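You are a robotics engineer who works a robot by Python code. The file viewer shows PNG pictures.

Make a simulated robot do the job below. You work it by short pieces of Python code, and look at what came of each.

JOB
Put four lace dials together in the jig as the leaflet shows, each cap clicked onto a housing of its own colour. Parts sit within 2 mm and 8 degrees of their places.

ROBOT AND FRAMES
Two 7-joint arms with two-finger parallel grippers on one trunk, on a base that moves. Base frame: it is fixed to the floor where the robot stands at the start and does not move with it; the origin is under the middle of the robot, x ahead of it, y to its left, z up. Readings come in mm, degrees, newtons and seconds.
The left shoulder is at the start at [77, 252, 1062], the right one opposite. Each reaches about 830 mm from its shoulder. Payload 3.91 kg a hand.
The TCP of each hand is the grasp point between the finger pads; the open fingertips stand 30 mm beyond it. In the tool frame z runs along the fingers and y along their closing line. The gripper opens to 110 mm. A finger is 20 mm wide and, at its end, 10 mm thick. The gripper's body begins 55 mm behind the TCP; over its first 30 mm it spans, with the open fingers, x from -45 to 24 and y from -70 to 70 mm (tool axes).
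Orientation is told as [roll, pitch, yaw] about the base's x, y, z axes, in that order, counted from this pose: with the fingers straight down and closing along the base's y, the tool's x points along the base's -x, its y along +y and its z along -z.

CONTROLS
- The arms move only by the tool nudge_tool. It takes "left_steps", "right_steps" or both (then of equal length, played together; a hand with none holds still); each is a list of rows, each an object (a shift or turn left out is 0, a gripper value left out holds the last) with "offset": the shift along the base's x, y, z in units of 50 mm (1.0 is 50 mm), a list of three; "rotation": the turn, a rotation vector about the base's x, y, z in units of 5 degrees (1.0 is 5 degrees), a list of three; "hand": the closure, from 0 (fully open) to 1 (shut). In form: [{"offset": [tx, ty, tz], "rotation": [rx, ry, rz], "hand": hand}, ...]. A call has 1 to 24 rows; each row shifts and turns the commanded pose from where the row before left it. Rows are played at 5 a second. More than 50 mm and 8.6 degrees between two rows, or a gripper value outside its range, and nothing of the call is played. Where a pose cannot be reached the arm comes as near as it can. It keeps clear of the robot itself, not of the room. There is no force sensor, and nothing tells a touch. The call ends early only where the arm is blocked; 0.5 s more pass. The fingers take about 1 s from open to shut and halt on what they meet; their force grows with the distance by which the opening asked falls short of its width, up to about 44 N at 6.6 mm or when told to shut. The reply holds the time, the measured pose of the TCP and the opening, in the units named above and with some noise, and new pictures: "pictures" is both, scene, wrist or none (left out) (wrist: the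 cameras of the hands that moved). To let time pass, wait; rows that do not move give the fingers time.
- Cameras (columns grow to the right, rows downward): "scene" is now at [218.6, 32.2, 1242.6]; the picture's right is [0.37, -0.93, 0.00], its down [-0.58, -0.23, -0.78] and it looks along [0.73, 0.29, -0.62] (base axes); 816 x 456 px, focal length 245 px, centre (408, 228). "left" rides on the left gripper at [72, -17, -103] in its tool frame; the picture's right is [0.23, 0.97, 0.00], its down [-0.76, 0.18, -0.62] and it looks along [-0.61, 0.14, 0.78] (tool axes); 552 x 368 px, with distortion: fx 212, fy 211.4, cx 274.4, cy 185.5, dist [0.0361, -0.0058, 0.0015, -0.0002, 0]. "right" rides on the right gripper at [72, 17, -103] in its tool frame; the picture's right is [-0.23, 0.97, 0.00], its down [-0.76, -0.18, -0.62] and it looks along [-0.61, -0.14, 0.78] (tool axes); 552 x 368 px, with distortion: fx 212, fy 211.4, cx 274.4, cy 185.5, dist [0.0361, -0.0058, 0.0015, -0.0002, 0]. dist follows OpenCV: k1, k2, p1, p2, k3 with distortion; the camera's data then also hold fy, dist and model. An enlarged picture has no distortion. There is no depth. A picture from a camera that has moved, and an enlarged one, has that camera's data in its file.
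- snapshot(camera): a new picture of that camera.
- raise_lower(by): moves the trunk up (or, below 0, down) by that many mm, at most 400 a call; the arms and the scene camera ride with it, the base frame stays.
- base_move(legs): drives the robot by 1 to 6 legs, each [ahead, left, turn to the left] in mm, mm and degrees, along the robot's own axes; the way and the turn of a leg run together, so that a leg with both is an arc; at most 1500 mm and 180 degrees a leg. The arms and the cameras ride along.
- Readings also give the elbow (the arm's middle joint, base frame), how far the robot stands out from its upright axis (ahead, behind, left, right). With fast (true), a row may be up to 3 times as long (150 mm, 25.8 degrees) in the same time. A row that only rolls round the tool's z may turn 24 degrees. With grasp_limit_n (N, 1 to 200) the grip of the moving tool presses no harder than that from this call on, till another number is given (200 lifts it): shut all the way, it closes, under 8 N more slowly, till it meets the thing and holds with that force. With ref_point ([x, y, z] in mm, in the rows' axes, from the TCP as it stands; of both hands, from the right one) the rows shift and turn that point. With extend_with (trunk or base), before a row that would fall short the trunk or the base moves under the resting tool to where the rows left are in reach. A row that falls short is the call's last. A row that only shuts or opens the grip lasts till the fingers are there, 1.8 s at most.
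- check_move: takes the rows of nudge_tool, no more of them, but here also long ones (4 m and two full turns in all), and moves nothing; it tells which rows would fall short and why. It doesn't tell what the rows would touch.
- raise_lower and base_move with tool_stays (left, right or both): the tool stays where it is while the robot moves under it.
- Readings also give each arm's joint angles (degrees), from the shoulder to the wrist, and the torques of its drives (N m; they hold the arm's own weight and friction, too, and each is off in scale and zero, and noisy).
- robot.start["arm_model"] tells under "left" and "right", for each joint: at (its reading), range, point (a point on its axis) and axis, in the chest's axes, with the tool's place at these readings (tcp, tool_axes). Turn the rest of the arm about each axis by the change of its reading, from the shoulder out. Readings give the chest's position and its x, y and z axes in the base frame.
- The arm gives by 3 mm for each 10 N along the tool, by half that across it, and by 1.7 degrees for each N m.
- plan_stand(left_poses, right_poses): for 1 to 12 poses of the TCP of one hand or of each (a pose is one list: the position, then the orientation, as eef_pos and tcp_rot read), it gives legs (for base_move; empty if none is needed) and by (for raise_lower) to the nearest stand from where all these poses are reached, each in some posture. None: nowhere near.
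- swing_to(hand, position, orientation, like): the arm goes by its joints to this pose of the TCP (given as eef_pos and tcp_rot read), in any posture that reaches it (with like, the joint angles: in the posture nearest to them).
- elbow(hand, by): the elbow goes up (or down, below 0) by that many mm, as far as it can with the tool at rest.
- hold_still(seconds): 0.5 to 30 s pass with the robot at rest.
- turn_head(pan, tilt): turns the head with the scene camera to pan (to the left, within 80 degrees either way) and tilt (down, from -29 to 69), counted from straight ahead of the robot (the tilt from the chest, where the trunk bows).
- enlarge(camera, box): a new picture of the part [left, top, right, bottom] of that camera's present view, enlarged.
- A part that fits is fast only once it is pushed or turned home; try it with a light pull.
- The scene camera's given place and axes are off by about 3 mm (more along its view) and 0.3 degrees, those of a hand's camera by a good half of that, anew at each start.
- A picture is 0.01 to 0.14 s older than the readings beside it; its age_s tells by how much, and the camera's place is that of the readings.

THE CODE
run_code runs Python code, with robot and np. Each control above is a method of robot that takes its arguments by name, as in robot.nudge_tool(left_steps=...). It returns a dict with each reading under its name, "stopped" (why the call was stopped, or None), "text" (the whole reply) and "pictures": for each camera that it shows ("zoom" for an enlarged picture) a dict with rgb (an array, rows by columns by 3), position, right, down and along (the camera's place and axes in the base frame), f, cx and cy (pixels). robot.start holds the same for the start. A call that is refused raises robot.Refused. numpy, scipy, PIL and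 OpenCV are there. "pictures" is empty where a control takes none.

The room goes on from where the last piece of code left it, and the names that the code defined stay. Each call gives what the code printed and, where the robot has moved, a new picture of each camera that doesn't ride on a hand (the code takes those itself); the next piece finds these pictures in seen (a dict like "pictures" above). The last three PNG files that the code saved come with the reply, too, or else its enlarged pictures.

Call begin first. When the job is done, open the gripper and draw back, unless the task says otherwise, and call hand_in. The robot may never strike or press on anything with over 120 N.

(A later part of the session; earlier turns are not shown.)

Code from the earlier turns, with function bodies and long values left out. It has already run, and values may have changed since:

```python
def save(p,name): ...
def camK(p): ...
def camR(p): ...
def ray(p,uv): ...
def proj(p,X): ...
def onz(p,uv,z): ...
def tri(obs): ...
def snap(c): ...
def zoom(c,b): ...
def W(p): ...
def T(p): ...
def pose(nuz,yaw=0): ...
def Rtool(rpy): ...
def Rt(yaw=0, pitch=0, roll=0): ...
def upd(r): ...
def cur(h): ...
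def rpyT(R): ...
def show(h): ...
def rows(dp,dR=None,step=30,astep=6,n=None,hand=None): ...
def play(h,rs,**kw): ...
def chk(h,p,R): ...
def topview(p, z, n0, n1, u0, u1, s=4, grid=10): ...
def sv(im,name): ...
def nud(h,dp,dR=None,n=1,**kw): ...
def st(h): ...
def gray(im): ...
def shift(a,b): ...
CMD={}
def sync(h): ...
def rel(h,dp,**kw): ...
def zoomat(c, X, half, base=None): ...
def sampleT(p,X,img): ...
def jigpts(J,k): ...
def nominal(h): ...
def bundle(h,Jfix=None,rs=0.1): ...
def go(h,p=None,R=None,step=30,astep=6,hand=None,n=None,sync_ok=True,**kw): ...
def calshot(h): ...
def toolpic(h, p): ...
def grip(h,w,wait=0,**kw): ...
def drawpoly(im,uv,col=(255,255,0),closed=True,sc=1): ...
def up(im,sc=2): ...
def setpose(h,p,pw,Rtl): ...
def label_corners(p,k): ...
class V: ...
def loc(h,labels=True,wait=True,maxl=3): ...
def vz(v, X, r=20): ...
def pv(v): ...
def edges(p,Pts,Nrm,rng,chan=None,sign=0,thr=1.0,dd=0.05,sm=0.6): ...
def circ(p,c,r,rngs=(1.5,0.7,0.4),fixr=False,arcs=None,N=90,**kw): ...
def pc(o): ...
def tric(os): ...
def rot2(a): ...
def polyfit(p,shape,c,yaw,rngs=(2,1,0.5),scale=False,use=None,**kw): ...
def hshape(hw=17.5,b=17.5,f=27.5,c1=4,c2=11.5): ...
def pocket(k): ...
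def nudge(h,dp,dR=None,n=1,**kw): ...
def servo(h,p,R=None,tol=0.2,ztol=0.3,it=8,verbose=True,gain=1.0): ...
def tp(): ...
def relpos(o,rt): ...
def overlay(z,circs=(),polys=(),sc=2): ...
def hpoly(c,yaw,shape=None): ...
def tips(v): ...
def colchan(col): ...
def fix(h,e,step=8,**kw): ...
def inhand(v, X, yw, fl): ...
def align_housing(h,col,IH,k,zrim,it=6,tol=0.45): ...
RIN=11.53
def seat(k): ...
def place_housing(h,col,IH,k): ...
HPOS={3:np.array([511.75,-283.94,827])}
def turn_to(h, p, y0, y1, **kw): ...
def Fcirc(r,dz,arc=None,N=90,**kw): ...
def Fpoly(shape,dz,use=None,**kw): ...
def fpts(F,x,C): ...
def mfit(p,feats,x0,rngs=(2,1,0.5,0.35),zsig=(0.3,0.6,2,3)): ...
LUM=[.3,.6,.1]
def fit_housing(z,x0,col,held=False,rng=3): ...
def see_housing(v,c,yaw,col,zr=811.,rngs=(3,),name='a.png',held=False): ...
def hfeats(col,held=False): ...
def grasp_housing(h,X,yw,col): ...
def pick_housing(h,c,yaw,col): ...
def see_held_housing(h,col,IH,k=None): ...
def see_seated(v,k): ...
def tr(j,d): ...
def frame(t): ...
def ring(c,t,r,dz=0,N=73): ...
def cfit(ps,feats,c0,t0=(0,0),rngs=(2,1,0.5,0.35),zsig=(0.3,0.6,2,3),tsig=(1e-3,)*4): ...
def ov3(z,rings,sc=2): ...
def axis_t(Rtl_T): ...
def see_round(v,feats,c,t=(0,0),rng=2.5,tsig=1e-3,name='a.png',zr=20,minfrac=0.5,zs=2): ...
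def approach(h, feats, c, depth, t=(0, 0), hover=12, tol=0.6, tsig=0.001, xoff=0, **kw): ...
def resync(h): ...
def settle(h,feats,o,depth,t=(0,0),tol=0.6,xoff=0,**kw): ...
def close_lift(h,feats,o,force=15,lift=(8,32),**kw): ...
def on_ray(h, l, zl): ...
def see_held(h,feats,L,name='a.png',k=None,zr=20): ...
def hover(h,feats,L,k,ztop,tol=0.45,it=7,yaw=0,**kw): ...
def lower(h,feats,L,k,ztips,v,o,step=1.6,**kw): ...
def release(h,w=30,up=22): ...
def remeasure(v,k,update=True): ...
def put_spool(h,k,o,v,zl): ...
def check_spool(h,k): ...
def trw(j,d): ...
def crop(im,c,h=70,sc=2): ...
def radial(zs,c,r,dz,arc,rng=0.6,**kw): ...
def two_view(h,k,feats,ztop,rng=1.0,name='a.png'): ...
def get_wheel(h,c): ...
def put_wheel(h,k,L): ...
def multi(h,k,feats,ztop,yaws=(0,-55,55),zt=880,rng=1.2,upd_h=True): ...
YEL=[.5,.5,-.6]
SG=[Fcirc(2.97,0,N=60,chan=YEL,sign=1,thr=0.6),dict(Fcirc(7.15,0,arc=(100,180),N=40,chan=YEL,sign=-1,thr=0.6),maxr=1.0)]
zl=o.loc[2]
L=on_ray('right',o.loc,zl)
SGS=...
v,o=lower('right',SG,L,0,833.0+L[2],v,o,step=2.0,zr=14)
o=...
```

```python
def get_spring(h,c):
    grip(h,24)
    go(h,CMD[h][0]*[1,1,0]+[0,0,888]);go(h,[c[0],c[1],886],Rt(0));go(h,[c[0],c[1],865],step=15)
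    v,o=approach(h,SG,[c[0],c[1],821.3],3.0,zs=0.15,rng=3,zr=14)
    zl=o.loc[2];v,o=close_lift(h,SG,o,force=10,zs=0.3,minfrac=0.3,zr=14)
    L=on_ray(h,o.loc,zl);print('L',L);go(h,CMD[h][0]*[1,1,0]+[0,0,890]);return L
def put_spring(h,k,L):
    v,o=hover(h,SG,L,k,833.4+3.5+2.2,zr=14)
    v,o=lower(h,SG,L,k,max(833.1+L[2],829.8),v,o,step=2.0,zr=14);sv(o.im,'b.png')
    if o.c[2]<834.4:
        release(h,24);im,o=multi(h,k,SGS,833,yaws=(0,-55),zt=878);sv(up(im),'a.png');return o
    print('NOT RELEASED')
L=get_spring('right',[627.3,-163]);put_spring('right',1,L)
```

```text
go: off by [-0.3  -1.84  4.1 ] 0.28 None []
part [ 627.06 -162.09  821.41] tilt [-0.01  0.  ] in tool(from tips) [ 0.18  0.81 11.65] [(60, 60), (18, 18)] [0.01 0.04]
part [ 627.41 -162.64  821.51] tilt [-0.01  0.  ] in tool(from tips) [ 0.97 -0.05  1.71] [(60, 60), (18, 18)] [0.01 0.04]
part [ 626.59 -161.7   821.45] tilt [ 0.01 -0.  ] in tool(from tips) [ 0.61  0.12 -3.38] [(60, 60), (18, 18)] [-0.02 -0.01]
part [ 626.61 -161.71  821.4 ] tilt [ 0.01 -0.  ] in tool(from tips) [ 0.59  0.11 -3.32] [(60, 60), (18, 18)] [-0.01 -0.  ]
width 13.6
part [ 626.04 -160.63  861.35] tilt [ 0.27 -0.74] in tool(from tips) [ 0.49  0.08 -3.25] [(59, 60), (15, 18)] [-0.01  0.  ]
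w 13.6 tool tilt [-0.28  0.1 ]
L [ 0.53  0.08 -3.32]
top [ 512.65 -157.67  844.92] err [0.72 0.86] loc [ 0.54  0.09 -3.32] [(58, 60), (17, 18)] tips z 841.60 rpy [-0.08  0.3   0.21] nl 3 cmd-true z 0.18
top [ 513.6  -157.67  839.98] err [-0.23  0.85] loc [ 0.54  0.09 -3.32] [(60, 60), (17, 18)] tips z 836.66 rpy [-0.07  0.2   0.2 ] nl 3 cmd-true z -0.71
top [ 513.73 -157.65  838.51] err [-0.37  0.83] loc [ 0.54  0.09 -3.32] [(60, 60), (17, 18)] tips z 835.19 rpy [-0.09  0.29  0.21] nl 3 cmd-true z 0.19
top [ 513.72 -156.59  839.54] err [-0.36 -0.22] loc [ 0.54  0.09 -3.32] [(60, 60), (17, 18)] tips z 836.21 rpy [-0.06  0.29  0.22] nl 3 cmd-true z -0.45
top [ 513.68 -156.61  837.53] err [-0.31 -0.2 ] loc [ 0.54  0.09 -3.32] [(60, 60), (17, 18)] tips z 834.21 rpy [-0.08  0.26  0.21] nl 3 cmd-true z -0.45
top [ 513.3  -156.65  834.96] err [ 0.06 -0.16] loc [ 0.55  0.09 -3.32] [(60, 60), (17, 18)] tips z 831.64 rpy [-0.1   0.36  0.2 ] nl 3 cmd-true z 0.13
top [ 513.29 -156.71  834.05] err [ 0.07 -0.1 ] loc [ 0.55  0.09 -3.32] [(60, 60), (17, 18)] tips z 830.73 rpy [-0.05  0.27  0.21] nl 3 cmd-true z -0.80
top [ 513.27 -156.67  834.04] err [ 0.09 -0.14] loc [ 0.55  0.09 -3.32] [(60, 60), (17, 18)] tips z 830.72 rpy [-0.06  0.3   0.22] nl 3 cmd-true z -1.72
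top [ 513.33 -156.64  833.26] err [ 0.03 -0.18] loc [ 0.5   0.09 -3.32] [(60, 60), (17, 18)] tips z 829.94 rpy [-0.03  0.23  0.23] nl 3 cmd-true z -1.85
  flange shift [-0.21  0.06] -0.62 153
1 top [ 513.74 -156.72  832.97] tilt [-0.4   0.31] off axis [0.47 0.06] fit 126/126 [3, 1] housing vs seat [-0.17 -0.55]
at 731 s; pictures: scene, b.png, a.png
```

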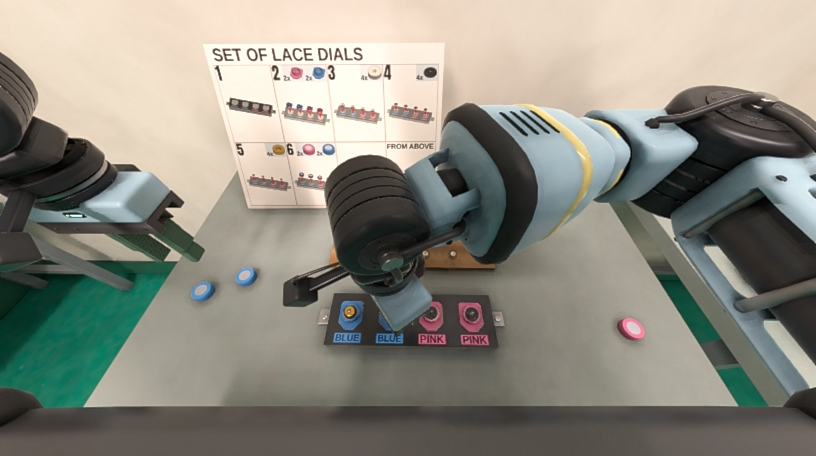

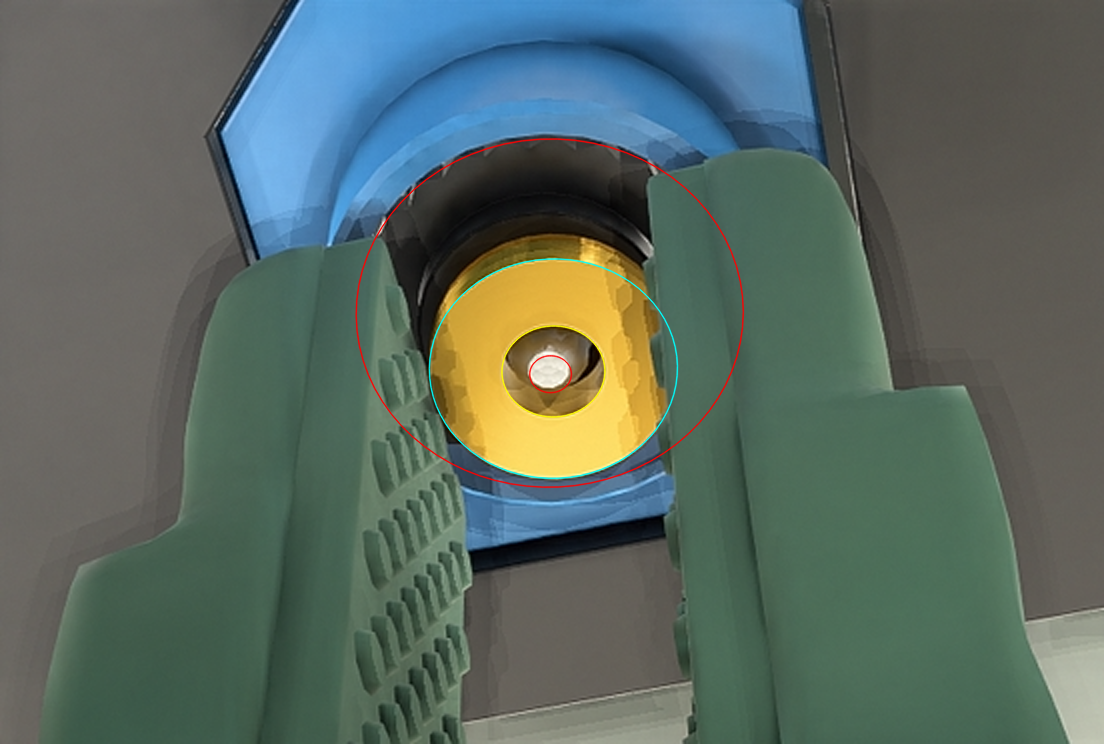

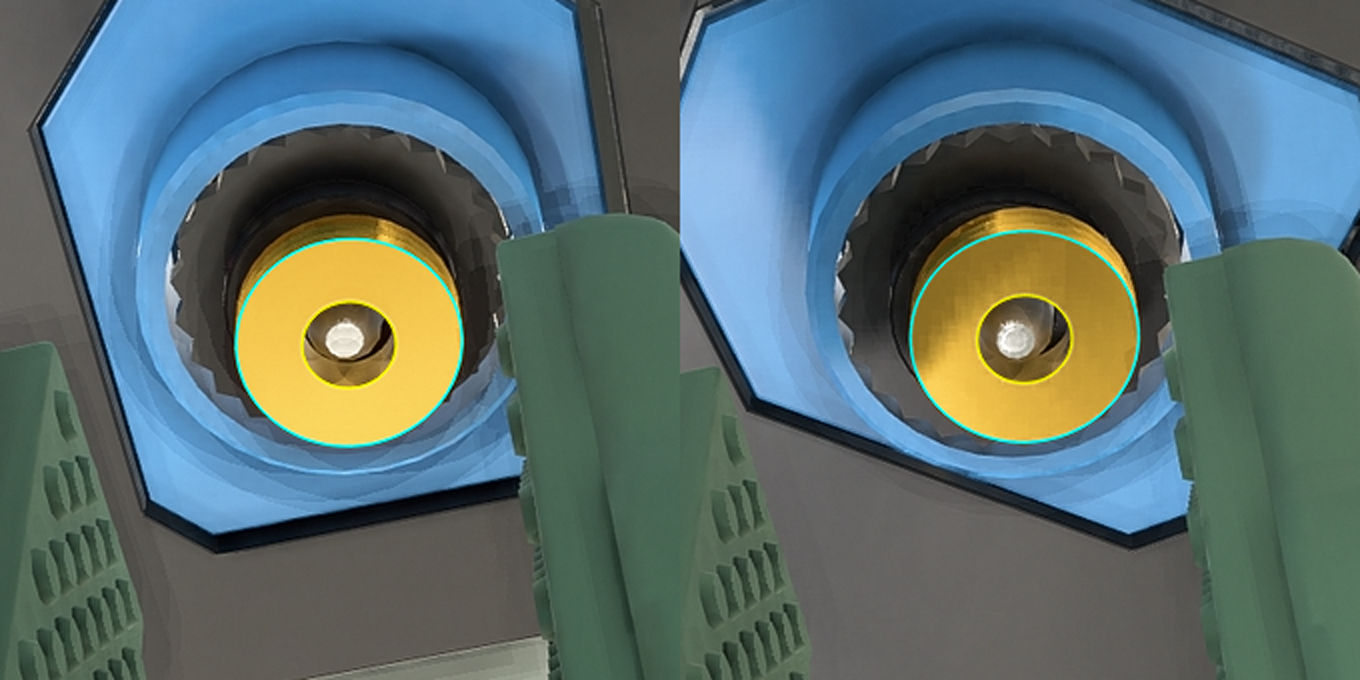

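```python
L=get_spring('right',[679.5,-162.5]);put_spring('right',2,L)
```

```text
part [ 679.54 -162.21  821.32] tilt [-0. -0.] in tool(from tips) [ 0.03  0.75 14.04] [(60, 60), (18, 18)] [-0.    0.02]
part [ 679.06 -162.32  821.29] tilt [ 0. -0.] in tool(from tips) [0.65 0.43 1.73] [(60, 60), (18, 18)] [-0.01  0.  ]
part [ 679.74 -161.78  821.4 ] tilt [-0.01  0.  ] in tool(from tips) [-0.85  0.3  -1.39] [(60, 60), (18, 18)] [0.01 0.04]
part [ 679.47 -162.02  821.47] tilt [-0.01  0.  ] in tool(from tips) [-0.62  0.39 -2.71] [(60, 60), (18, 18)] [0.01 0.03]
width 13.8
part [ 680.04 -162.5   861.91] tilt [-0.64  1.79] in tool(from tips) [-0.71 -0.08 -2.75] [(60, 60), (14, 17)] [ 0.01 -0.01]
w 13.8 tool tilt [0.34 0.18]
L [-0.73 -0.08 -2.71]
top [ 515.09 -221.4   844.7 ] err [-1.66  1.27] loc [-0.75 -0.1  -2.72] [(59, 60), (16, 18)] tips z 841.98 rpy [ 0.02 -0.13 -0.01] nl 3 cmd-true z 0.40
top [ 512.62 -219.89  839.03] err [ 0.81 -0.23] loc [-0.75 -0.1  -2.72] [(60, 60), (16, 18)] tips z 836.31 rpy [-0.   -0.12 -0.02] nl 3 cmd-true z 0.48
top [ 513.73 -219.91  839.02] err [-0.3  -0.22] loc [-0.76 -0.1  -2.72] [(60, 60), (15, 18)] tips z 836.31 rpy [-0.01 -0.13 -0.02] nl 3 cmd-true z 0.53
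top [ 513.72 -219.89  836.53] err [-0.29 -0.24] loc [-0.75 -0.1  -2.72] [(60, 60), (16, 18)] tips z 833.81 rpy [-0.02 -0.16 -0.03] nl 3 cmd-true z 1.02
top [ 513.68 -219.89  834.5 ] err [-0.25 -0.24] loc [-0.74 -0.1  -2.72] [(60, 60), (16, 18)] tips z 831.78 rpy [-0.02 -0.18 -0.02] nl 3 cmd-true z 1.05
top [ 513.66 -219.9   832.56] err [-0.23 -0.23] loc [-0.75 -0.1  -2.72] [(60, 60), (16, 18)] tips z 829.84 rpy [-0.02 -0.13 -0.02] nl 3 cmd-true z 1.60
  flange shift [-0.27 -0.02] -0.53 156
2 top [ 513.61 -220.03  832.95] tilt [-0.57  0.28] off axis [0.33 0.15] fit 128/128 [3, 2] housing vs seat [0.44 0.05]
at 758 s; pictures: scene, b.png, a.png
```

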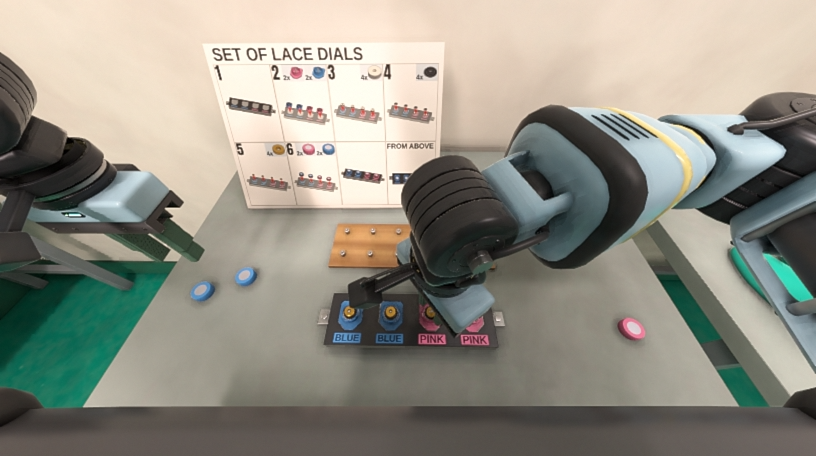

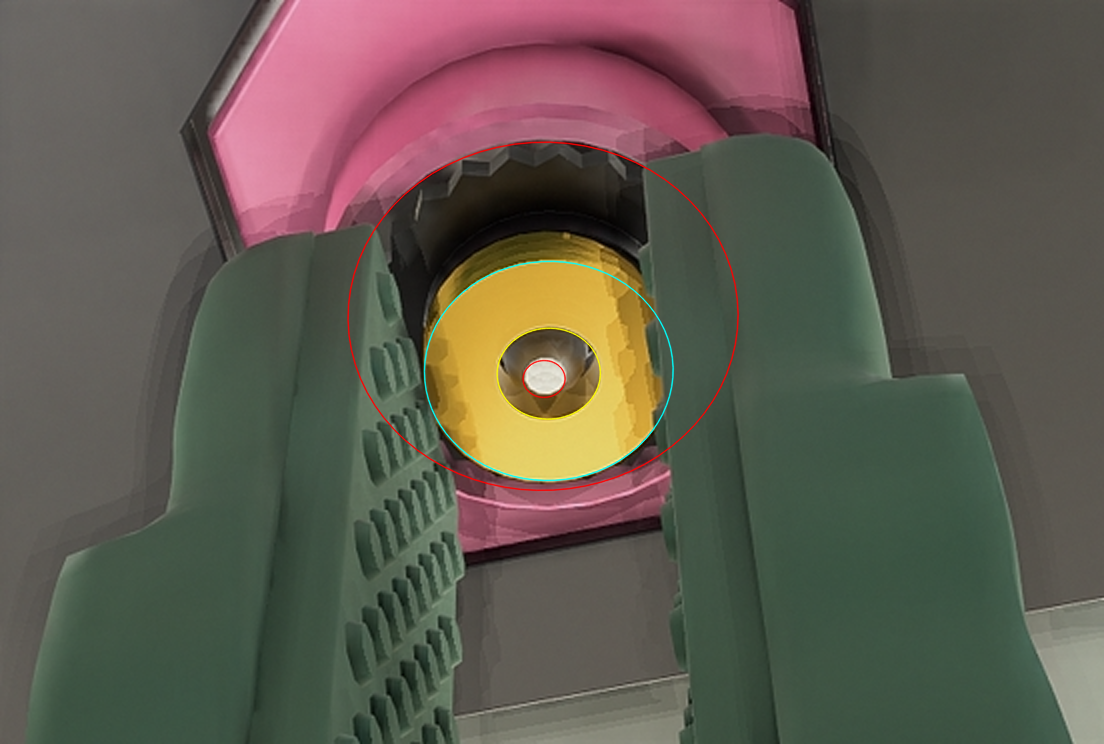

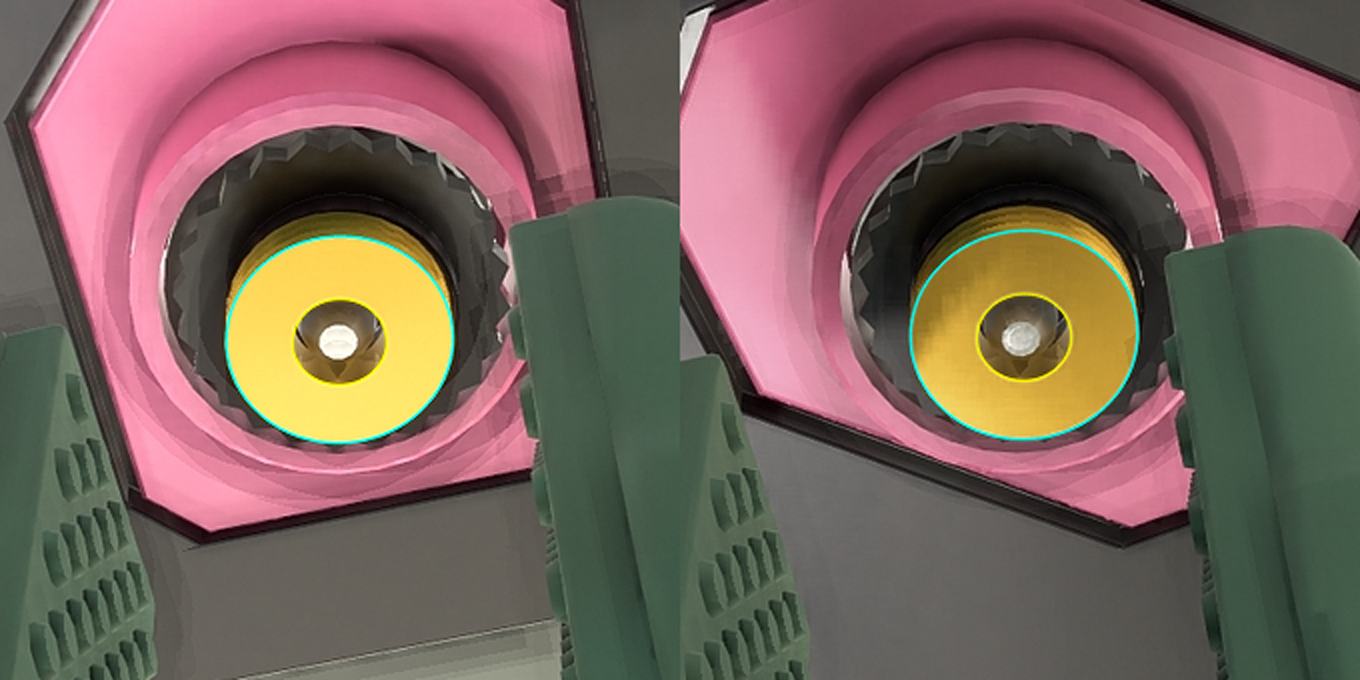

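```python
L=get_spring('right',[679,-214.5]);put_spring('right',3,L)
```

```text
part [ 678.91 -214.47  821.37] tilt [-0.01  0.  ] in tool(from tips) [ 2.02 -1.14 12.42] [(60, 60), (18, 18)] [0.01 0.03]
part [ 678.27 -214.12  821.42] tilt [-0.  0.] in tool(from tips) [ 0.08 -0.03 12.3 ] [(60, 60), (18, 18)] [-0.    0.02]
part [ 678.8  -214.63  821.46] tilt [-0.  0.] in tool(from tips) [-1.47  0.01  2.35] [(60, 60), (18, 18)] [-0.    0.02]
part [ 679.03 -215.39  821.56] tilt [-0.01  0.  ] in tool(from tips) [-0.57  0.96 -1.85] [(60, 60), (18, 18)] [0.01 0.04]
part [ 678.18 -214.93  821.55] tilt [0. 0.] in tool(from tips) [ 1.82 -0.05 -3.57] [(60, 60), (18, 18)] [-0.01  0.01]
part [ 678.36 -213.97  821.54] tilt [ 0. -0.] in tool(from tips) [-0.16  0.1  -3.61] [(60, 60), (18, 18)] [-0.01  0.01]
width 13.4
part [ 677.9  -213.11  862.02] tilt [0.06 1.34] in tool(from tips) [-0.28 -0.04 -3.58] [(60, 60), (13, 17)] [ 0.   -0.01]
w 13.4 tool tilt [-0.27  0.06]
L [-0.26 -0.03 -3.61]
top [ 513.63 -286.51  846.04] err [-1.69  2.76] loc [-0.25 -0.05 -3.61] [(59, 60), (15, 18)] tips z 842.43 rpy [ 0.01 -0.   -0.02] nl 2 cmd-true z -0.94
top [ 512.18 -284.94  838.61] err [-0.24  1.19] loc [-0.26 -0.04 -3.61] [(60, 60), (15, 18)] tips z 835.00 rpy [ 0.03 -0.04 -0.02] nl 3 cmd-true z -0.45
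top [ 511.17 -283.93  839.64] err [0.77 0.18] loc [-0.25 -0.04 -3.61] [(60, 60), (15, 18)] tips z 836.03 rpy [ 0.03 -0.02 -0.02] nl 3 cmd-true z -1.16
top [ 511.16 -282.89  838.57] err [ 0.78 -0.86] loc [-0.25 -0.04 -3.61] [(60, 60), (15, 18)] tips z 834.96 rpy [ 0.02  0.02 -0.01] nl 3 cmd-true z -0.44
top [ 511.2  -282.96  838.59] err [ 0.74 -0.79] loc [-0.25 -0.04 -3.61] [(60, 60), (15, 18)] tips z 834.98 rpy [ 0.03  0.01 -0.03] nl 3 cmd-true z -0.12
top [ 512.27 -282.99  839.56] err [-0.33 -0.76] loc [-0.26 -0.05 -3.61] [(60, 60), (15, 18)] tips z 835.94 rpy [ 0.04  0.05 -0.03] nl 3 cmd-true z -0.75
top [ 512.38 -284.56  839.16] err [-0.44  0.81] loc [-0.26 -0.04 -3.61] [(60, 60), (15, 18)] tips z 835.55 rpy [ 0.04 -0.06 -0.02] nl 3 cmd-true z -0.66
top [ 512.39 -284.51  836.65] err [-0.46  0.76] loc [-0.26 -0.04 -3.61] [(60, 60), (16, 18)] tips z 833.04 rpy [ 0.02  0.03 -0.03] nl 3 cmd-true z -0.15
top [ 512.4 -283.5  834.6] err [-0.46 -0.25] loc [-0.24 -0.04 -3.61] [(59, 60), (15, 18)] tips z 830.99 rpy [ 0.04  0.05 -0.02] nl 3 cmd-true z -0.09
top [ 512.34 -283.51  833.67] err [-0.41 -0.24] loc [-0.25 -0.05 -3.61] [(59, 60), (15, 18)] tips z 830.06 rpy [ 0.03 -0.06 -0.02] nl 3 cmd-true z -0.35
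  flange shift [-0.05 -0.1 ] -0.31 154
3 top [ 512.57 -283.64  833.01] tilt [-0.42  0.14] off axis [0.57 0.25] fit 125/126 [3, 1] housing vs seat [-0.24  0.34]
at 791 s; pictures: scene, b.png, a.png
```

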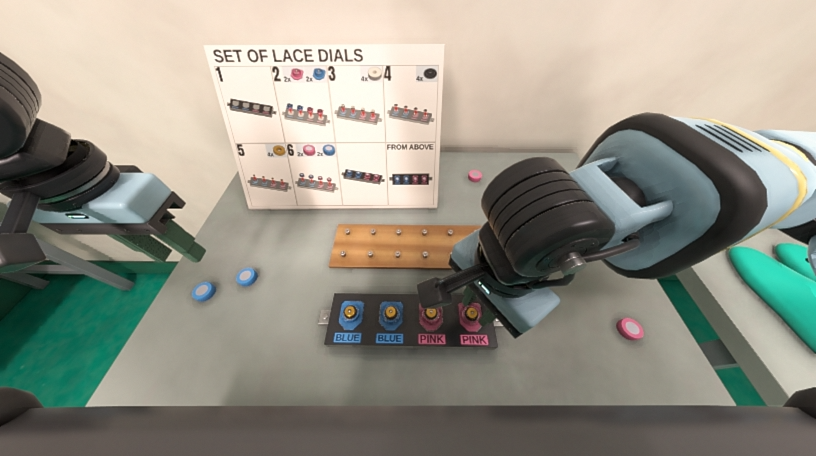

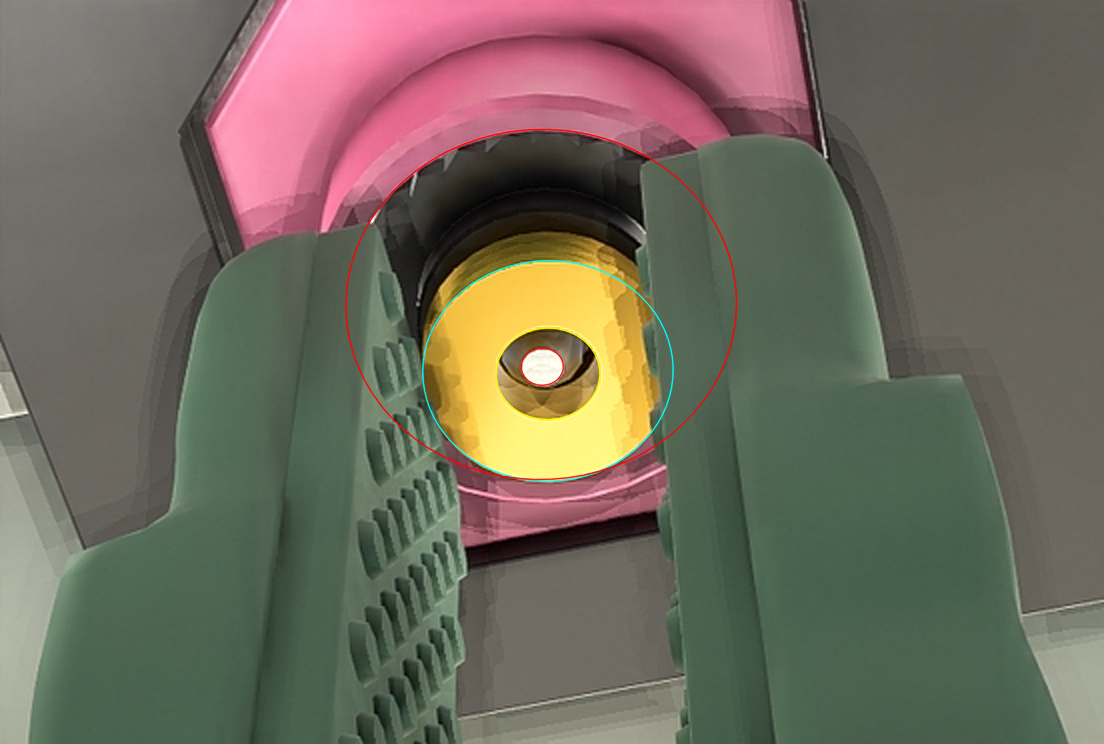

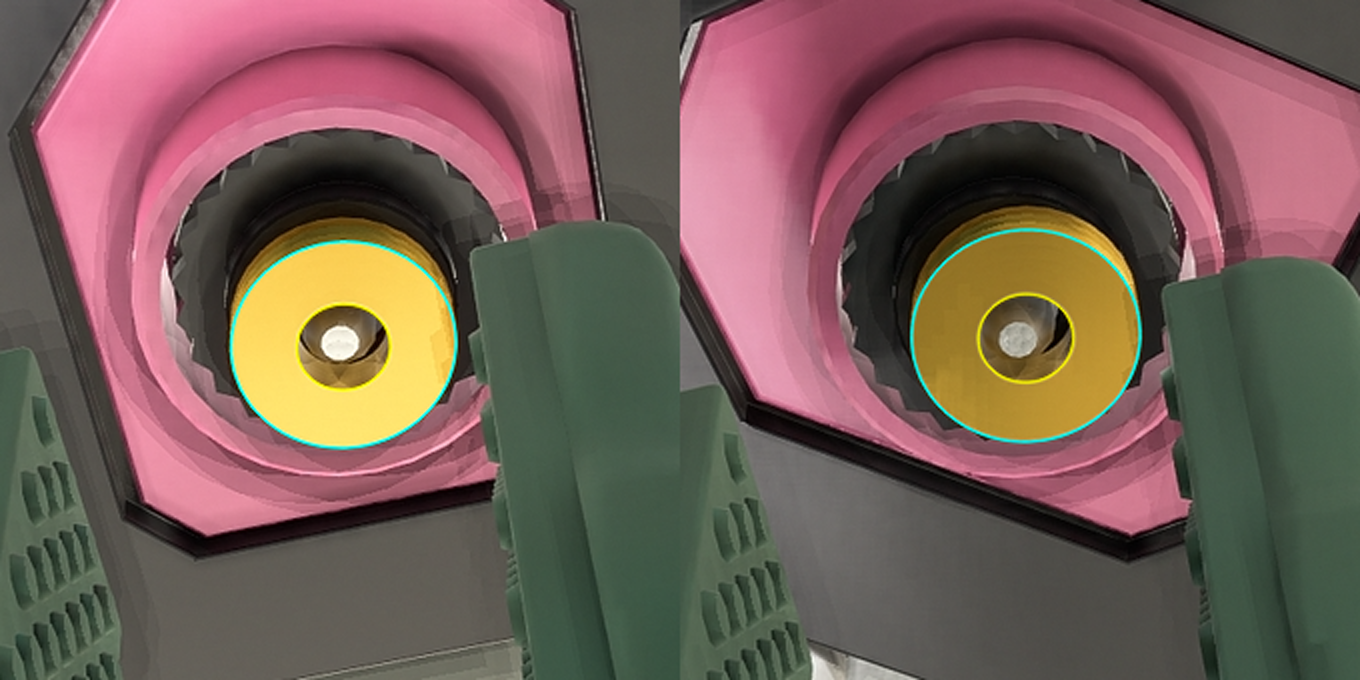

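```python
grip('right',70)
def centre(h,k):
    go(h,[HPOS[k][0]+20,HPOS[k][1],882],Rt(0));v=loc(h);z=vz(v,HPOS[k],18)
    ch=[-1,0,1] if k<2 else [1,-1,0]
    o=cfit(z,[Fcirc(RIN,0,arc=(0,100),chan=ch,sign=1,thr=.6)],HPOS[k],rngs=(0.8,0.4,0.3),zsig=(.01,)*3)
    o2=cfit(z,[Fcirc(1.15,0,N=36,chan=LUM,sign=-1,thr=.6)],[*o.c[:2],833.4],rngs=(0.6,0.4),zsig=(.01,)*2)
    print(k,'rim',o.c,o.inl,'pin',o2.c,o2.inl,'old',HPOS[k],v.nl)
    HPOS[k]=np.r_[o.c[:2],827.]
    return ov3(z,[ring(o.c,(0,0),RIN),ring(o2.c,(0,0),1.15)],sc=1)
ims=[centre('right',k) for k in (0,1,2,3)]
sv(np.vstack([np.hstack(ims[:2]),np.hstack(ims[2:])]),'a.png')
go('right',[540,-400,890]);CV=[]
for p,y in [([540,-544,875],0),([505,-544,870],0),([510,-544,870],-70),([510,-544,870],-140)]:
    go('right',p,Rt(y),astep=8);v=loc('right',labels=False);pv(v);CV.append((v,vz(v,[500,-544,808],26)))
sv(np.vstack([np.hstack([z['rgb'] for v,z in CV[i:i+2]]) for i in (0,2)]),'b.png');show('right')
```

```text
go: off by [-1.96 -3.66  0.5 ] 0.0 None []
0 rim [513.66 -92.34 827.  ] [(50, 50)] pin [513.62 -92.33 833.4 ] [(33, 36)] old [513.67 -92.33 827.  ] 3
go: off by [3.53 2.63 0.6 ] 0.28 None []
1 rim [ 513.16 -156.86  827.  ] [(50, 50)] pin [ 513.14 -156.84  833.4 ] [(35, 36)] old [ 513.28 -156.78  827.  ] 3
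2 rim [ 513.38 -220.05  827.  ] [(50, 50)] pin [ 513.36 -220.06  833.4 ] [(35, 36)] old [ 513.28 -220.18  827.  ] 2
3 rim [ 512.04 -283.74  827.  ] [(50, 50)] pin [ 512.   -283.73  833.4 ] [(36, 36)] old [ 512.   -283.88  827.  ] 1
right true [ 539.24 -544.08  873.99] rpy [0.03 0.42 0.37] read [ 539.24 -544.08  873.99] cmd [ 540. -544.  875.] nl 0 None
right true [ 505.26 -541.15  868.86] rpy [0.05 0.22 0.39] read [ 505.26 -541.15  868.86] cmd [ 505. -544.  870.] nl 0 None
right true [ 508.36 -544.25  869.72] rpy [ -0.11   0.24 -69.48] read [ 508.36 -544.25  869.72] cmd [ 510. -544.  870.] nl 0 None
right true [ 507.22 -545.97  869.4 ] rpy [  -0.28    0.23 -139.51] read [ 507.22 -545.97  869.4 ] cmd [ 510. -544.  870.] nl 0 None
right pos [ 507.11 -545.62  869.5 ] rpy [  -0.2    0.2 -139.7] w 70.2 q [108.7, 88.3, -76.7, 140.2, -90.3, 89.8, 11.9] stop None
at 810 s; pictures: scene, a.png, b.png
```

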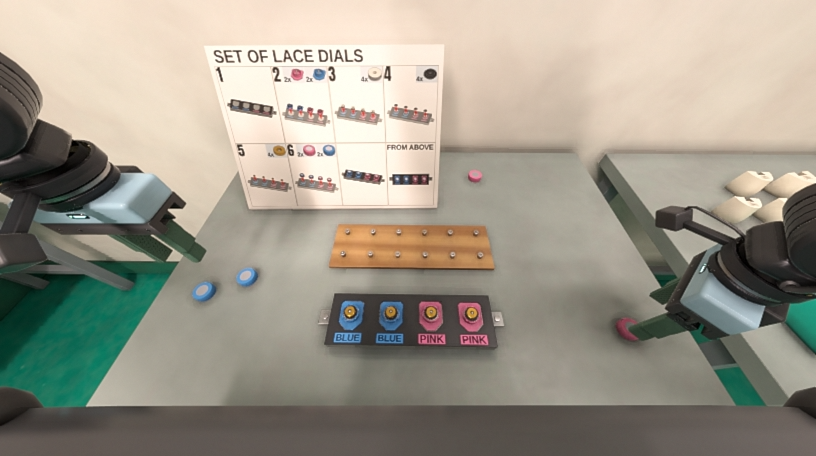

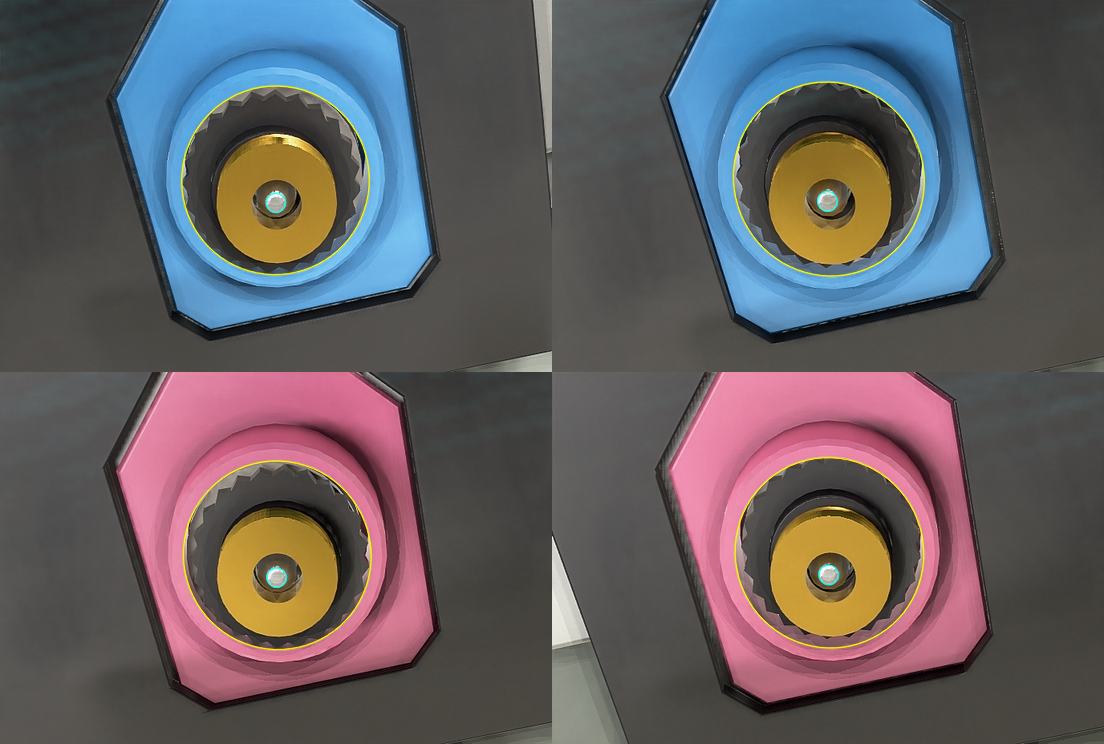

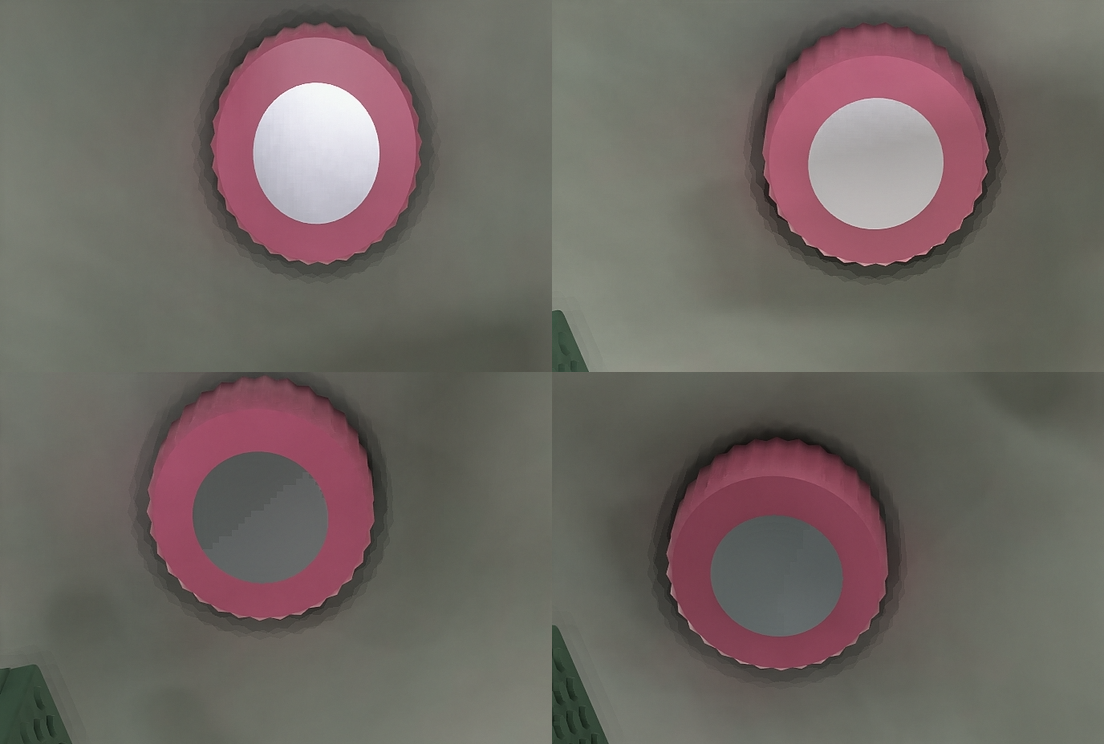

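```python
Xc,e=tri([(z,(x%552,y%372)) for (v,z),(x,y) in zip(CV,[(316,153),(876,163),(260,517),(777,576)])]);Xc=T(Xc);print(Xc,e)
os=[circ(z,Xc,10,chan=[1,-1,0],sign=1,rngs=(2,1,0.5)) for v,z in CV];print([pc(o) for o in os]);cc,rs,e=tric(os);print(cc,rs,e)
ims=[]
for (v,z),o in zip(CV,os):
    c=relpos(o,rs.mean());print(c)
    ims.append(ov3(z,[ring(c,(0,0),rs.mean()),ring(c,(0,0),16,0),ring(c,(0,0),16.3,-12)]))
sv(np.vstack([np.hstack([ims[0][:600,330:930],ims[1][:600,350:950]]),np.hstack([ims[2][:600,220:820],ims[3][100:700,150:750]])]),'a.png')
```

```text
[ 496.68 -536.66  812.65] [0.12, 0.77, 0.44, 1.12]
['c [ 497.   -536.65  812.65] r 9.51 n 90/90 rms 0.010', 'c [ 496.76 -536.08  812.65] r 9.49 n 90/90 rms 0.008', 'c [ 497.07 -536.71  812.65] r 9.47 n 90/90 rms 0.011', 'c [ 496.21 -537.78  812.65] r 9.46 n 90/90 rms 0.012']
[ 496.78 -536.69  813.37] [9.47 9.44 9.43 9.42] [0.11, 0.7, 0.38, 0.97]
[ 496.79 -536.6   813.83]
[ 496.45 -536.04  813.46]
[ 497.07 -536.5   813.19]
[ 496.38 -537.73  813.  ]
at 810 s; pictures: a.png
```

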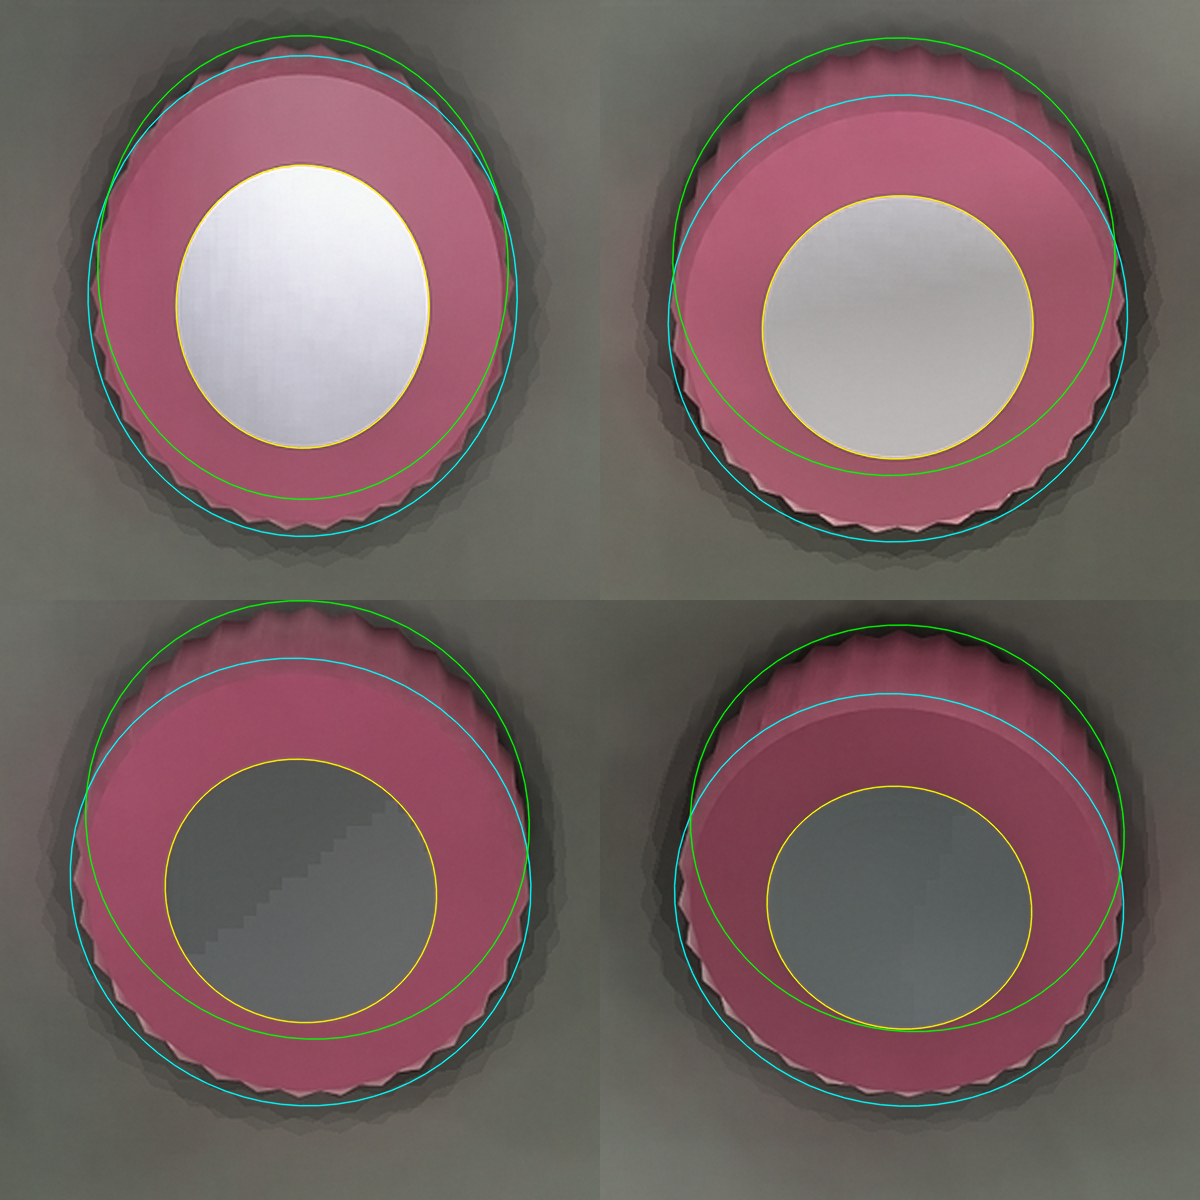

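```python
RD=9.48
def CAP(col): return [Fcirc(RD,0,N=90,chan=colchan(col),sign=1,thr=0.6)]
def get_cap(h,c,col,yaw=0):
    grip(h,42)
    go(h,[c[0],c[1],880],Rt(yaw),astep=8);go(h,[c[0],c[1],858],step=15)
    v,o=approach(h,CAP(col),[c[0],c[1],812.7],7.5,rng=3,zr=24,zs=3)
    zl=o.loc[2];v,o=close_lift(h,CAP(col),o,force=30,zs=3,zr=24,lift=(8,42))
    L=o.loc.copy();print('L',L,'before closing',zl);return L
turn_to('right',[505,-537,880],-140,0)
L=get_cap('right',[496.8,-536.6],'pink')
go('right',[520,-400,895]);go('right',[HPOS[3][0],HPOS[3][1],890])
v,o=hover('right',CAP('pink'),L,3,833.4+12.3+2,zr=26,tol=0.4)
```

```text
go: off by [-1.86 -3.67 -0.7 ] 0.37 None []
part [ 496.36 -536.14  812.49] tilt [0. 0.] in tool(from tips) [ 1.69 -0.48 15.16] [(90, 90)] [-0.]
part [ 496.64 -536.28  812.21] tilt [0. 0.] in tool(from tips) [-0.3  -1.45 12.09] [(90, 90)] [0.]
part [ 496.54 -536.37  812.17] tilt [0. 0.] in tool(from tips) [-0.33 -0.38 12.17] [(90, 90)] [0.]
part [ 496.75 -537.31  812.65] tilt [0.01 0.  ] in tool(from tips) [-0.31 -1.54  1.77] [(90, 90)] [-0.]
part [ 496.28 -536.5   813.12] tilt [0.01 0.  ] in tool(from tips) [-0.37 -0.46 -5.59] [(90, 90)] [0.]
part [ 496.96 -536.69  811.97] tilt [ 0.01 -0.  ] in tool(from tips) [-0.33 -0.42 -7.59] [(90, 90)] [-0.]
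width 30.6
part [ 498.1  -537.53  863.46] tilt [0.08 0.12] in tool(from tips) [ 0.52 -0.02 -7.91] [(90, 90)] [-0.]
w 30.6 tool tilt [ 0.08 -0.05]
L [ 0.52 -0.02 -7.91] before closing -7.586070516514176
top [ 508.42 -285.28  854.24] err [3.62 1.54] loc [ 0.52 -0.04 -7.91] [(90, 90)] tips z 846.33 rpy [0.07 0.22 0.24] nl 3 cmd-true z -0.54
top [ 511.72 -283.6   845.95] err [ 0.33 -0.14] loc [ 0.52 -0.04 -7.91] [(90, 90)] tips z 838.04 rpy [0.08 0.18 0.25] nl 3 cmd-true z 1.21
top [ 512.75 -283.65  847.  ] err [-0.71 -0.09] loc [ 0.52 -0.04 -7.91] [(90, 90)] tips z 839.09 rpy [0.08 0.19 0.23] nl 3 cmd-true z 1.30
top [ 512.7  -283.65  846.94] err [-0.65 -0.1 ] loc [ 0.51 -0.04 -7.91] [(90, 90)] tips z 839.03 rpy [0.09 0.2  0.23] nl 3 cmd-true z 1.82
top [ 512.72 -283.65  848.94] err [-0.68 -0.09] loc [ 0.51 -0.04 -7.91] [(90, 90)] tips z 841.03 rpy [0.1  0.23 0.24] nl 3 cmd-true z 0.31
top [ 512.69 -283.63  848.9 ] err [-0.64 -0.11] loc [ 0.52 -0.04 -7.91] [(90, 90)] tips z 840.99 rpy [0.1  0.23 0.24] nl 3 cmd-true z -0.46
top [ 512.12 -283.66  847.25] err [-0.07 -0.08] loc [ 0.51 -0.04 -7.91] [(90, 90)] tips z 839.34 rpy [0.08 0.22 0.23] nl 3 cmd-true z 0.41
at 838 s; pictures: scene, a.png
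```

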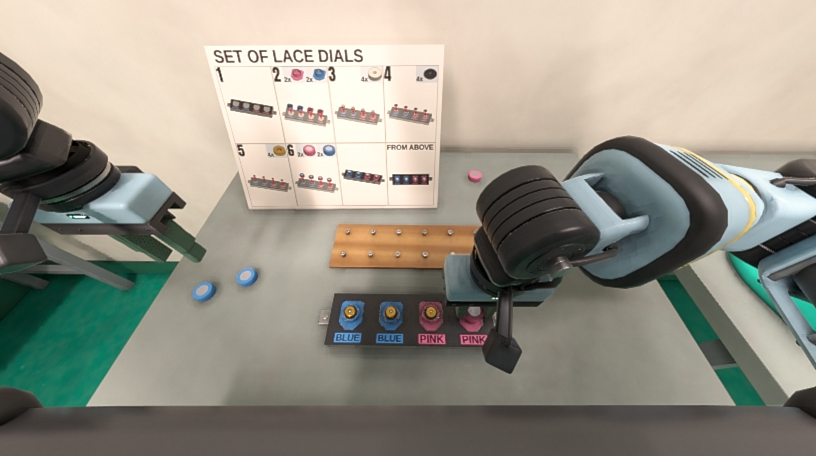

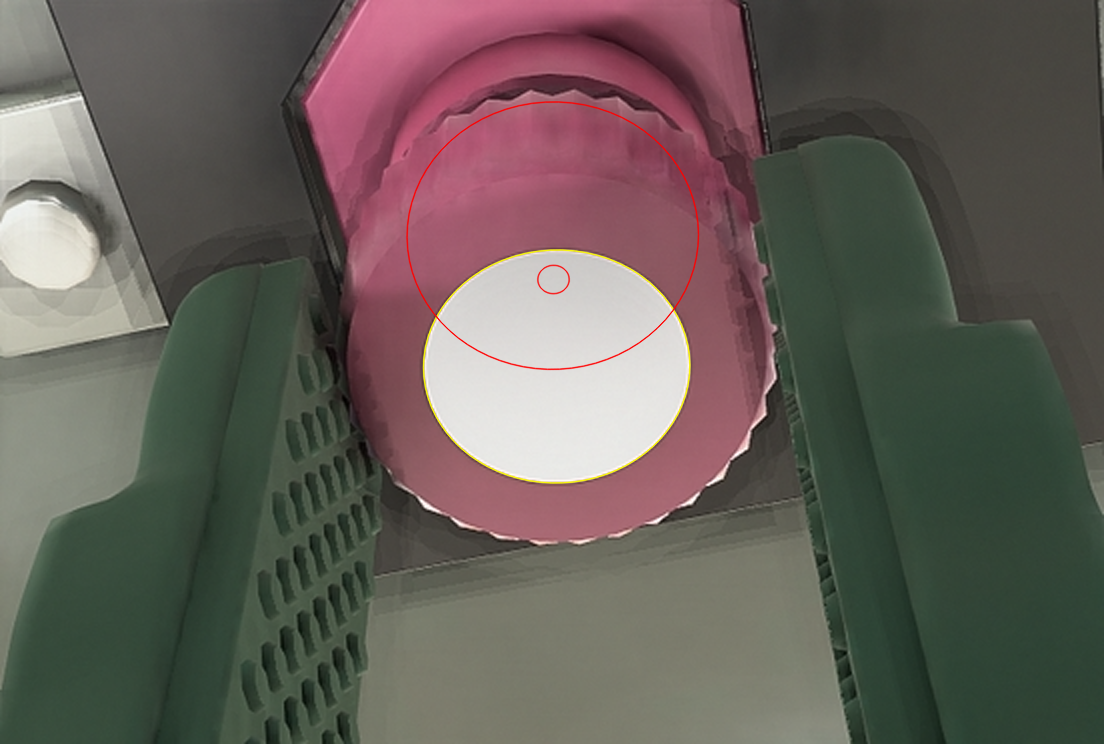

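```python
def fine(h,feats,L,k,ztop,v,o,tol=0.42,it=8,**kw):
    for i in range(it):
        e=np.r_[o.err,ztop-o.c[2]]
        if abs(e[:2]).max()<tol+0.03*i and abs(e[2])<0.8: break
        nudge(h,[e[0]*.65,e[1]*.65,e[2]*(0.9 if i==0 else 0.5)]);v,o=see_held(h,feats,L,k=k,**kw)
    return v,o
CP=CAP('pink')
v,o=fine('right',CP,L,3,841.0,v,o,zr=26)
off=(CMD['right'][0]-v.p)[2]
for i in range(9):
    e=np.where(abs(o.err)>0.55,o.err*0.5,0)
    nudge('right',[e[0],e[1],-1.2]);v,o=see_held('right',CP,L,k=3,zr=26)
    if (CMD['right'][0]-v.p)[2]<off-2.4 or np.linalg.norm(o.loc[:2]-L[:2])>0.4: break
```

```text
top [ 511.15 -283.68  841.87] err [ 0.9  -0.06] loc [ 0.51 -0.04 -7.91] [(90, 90)] tips z 833.96 rpy [0.09 0.2  0.25] nl 3 cmd-true z 0.16
top [ 511.15 -283.67  841.92] err [ 0.89 -0.07] loc [ 0.51 -0.04 -7.91] [(90, 90)] tips z 834.01 rpy [0.09 0.19 0.25] nl 3 cmd-true z -0.32
top [ 512.09 -283.68  840.91] err [-0.05 -0.06] loc [ 0.52 -0.04 -7.91] [(90, 90)] tips z 833.00 rpy [0.1  0.13 0.25] nl 3 cmd-true z 0.23
top [ 512.68 -283.65  839.38] err [-0.63 -0.09] loc [ 0.51 -0.04 -7.91] [(90, 90)] tips z 831.47 rpy [0.06 0.22 0.24] nl 2 cmd-true z 0.56
top [ 512.64 -283.59  837.98] err [-0.6  -0.15] loc [ 0.51 -0.03 -7.91] [(90, 90)] tips z 830.07 rpy [0.08 0.17 0.24] nl 3 cmd-true z 0.76
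top [ 511.62 -283.59  837.01] err [ 0.43 -0.15] loc [ 0.51 -0.04 -7.91] [(90, 90)] tips z 829.10 rpy [0.08 0.14 0.24] nl 3 cmd-true z 0.53
top [ 511.6  -283.54  836.28] err [ 0.45 -0.2 ] loc [ 0.51 -0.04 -7.91] [(90, 90)] tips z 828.37 rpy [0.09 0.15 0.24] nl 3 cmd-true z 0.06
top [ 511.79 -283.52  836.12] err [ 0.26 -0.22] loc [ 0.52 -0.03 -7.91] [(90, 90)] tips z 828.21 rpy [0.09 0.06 0.22] nl 3 cmd-true z -0.98
top [ 511.76 -283.51  836.13] err [ 0.28 -0.24] loc [ 0.51 -0.04 -7.91] [(90, 90)] tips z 828.22 rpy [0.09 0.06 0.22] nl 3 cmd-true z -2.19
at 847 s; pictures: scene, a.png
```

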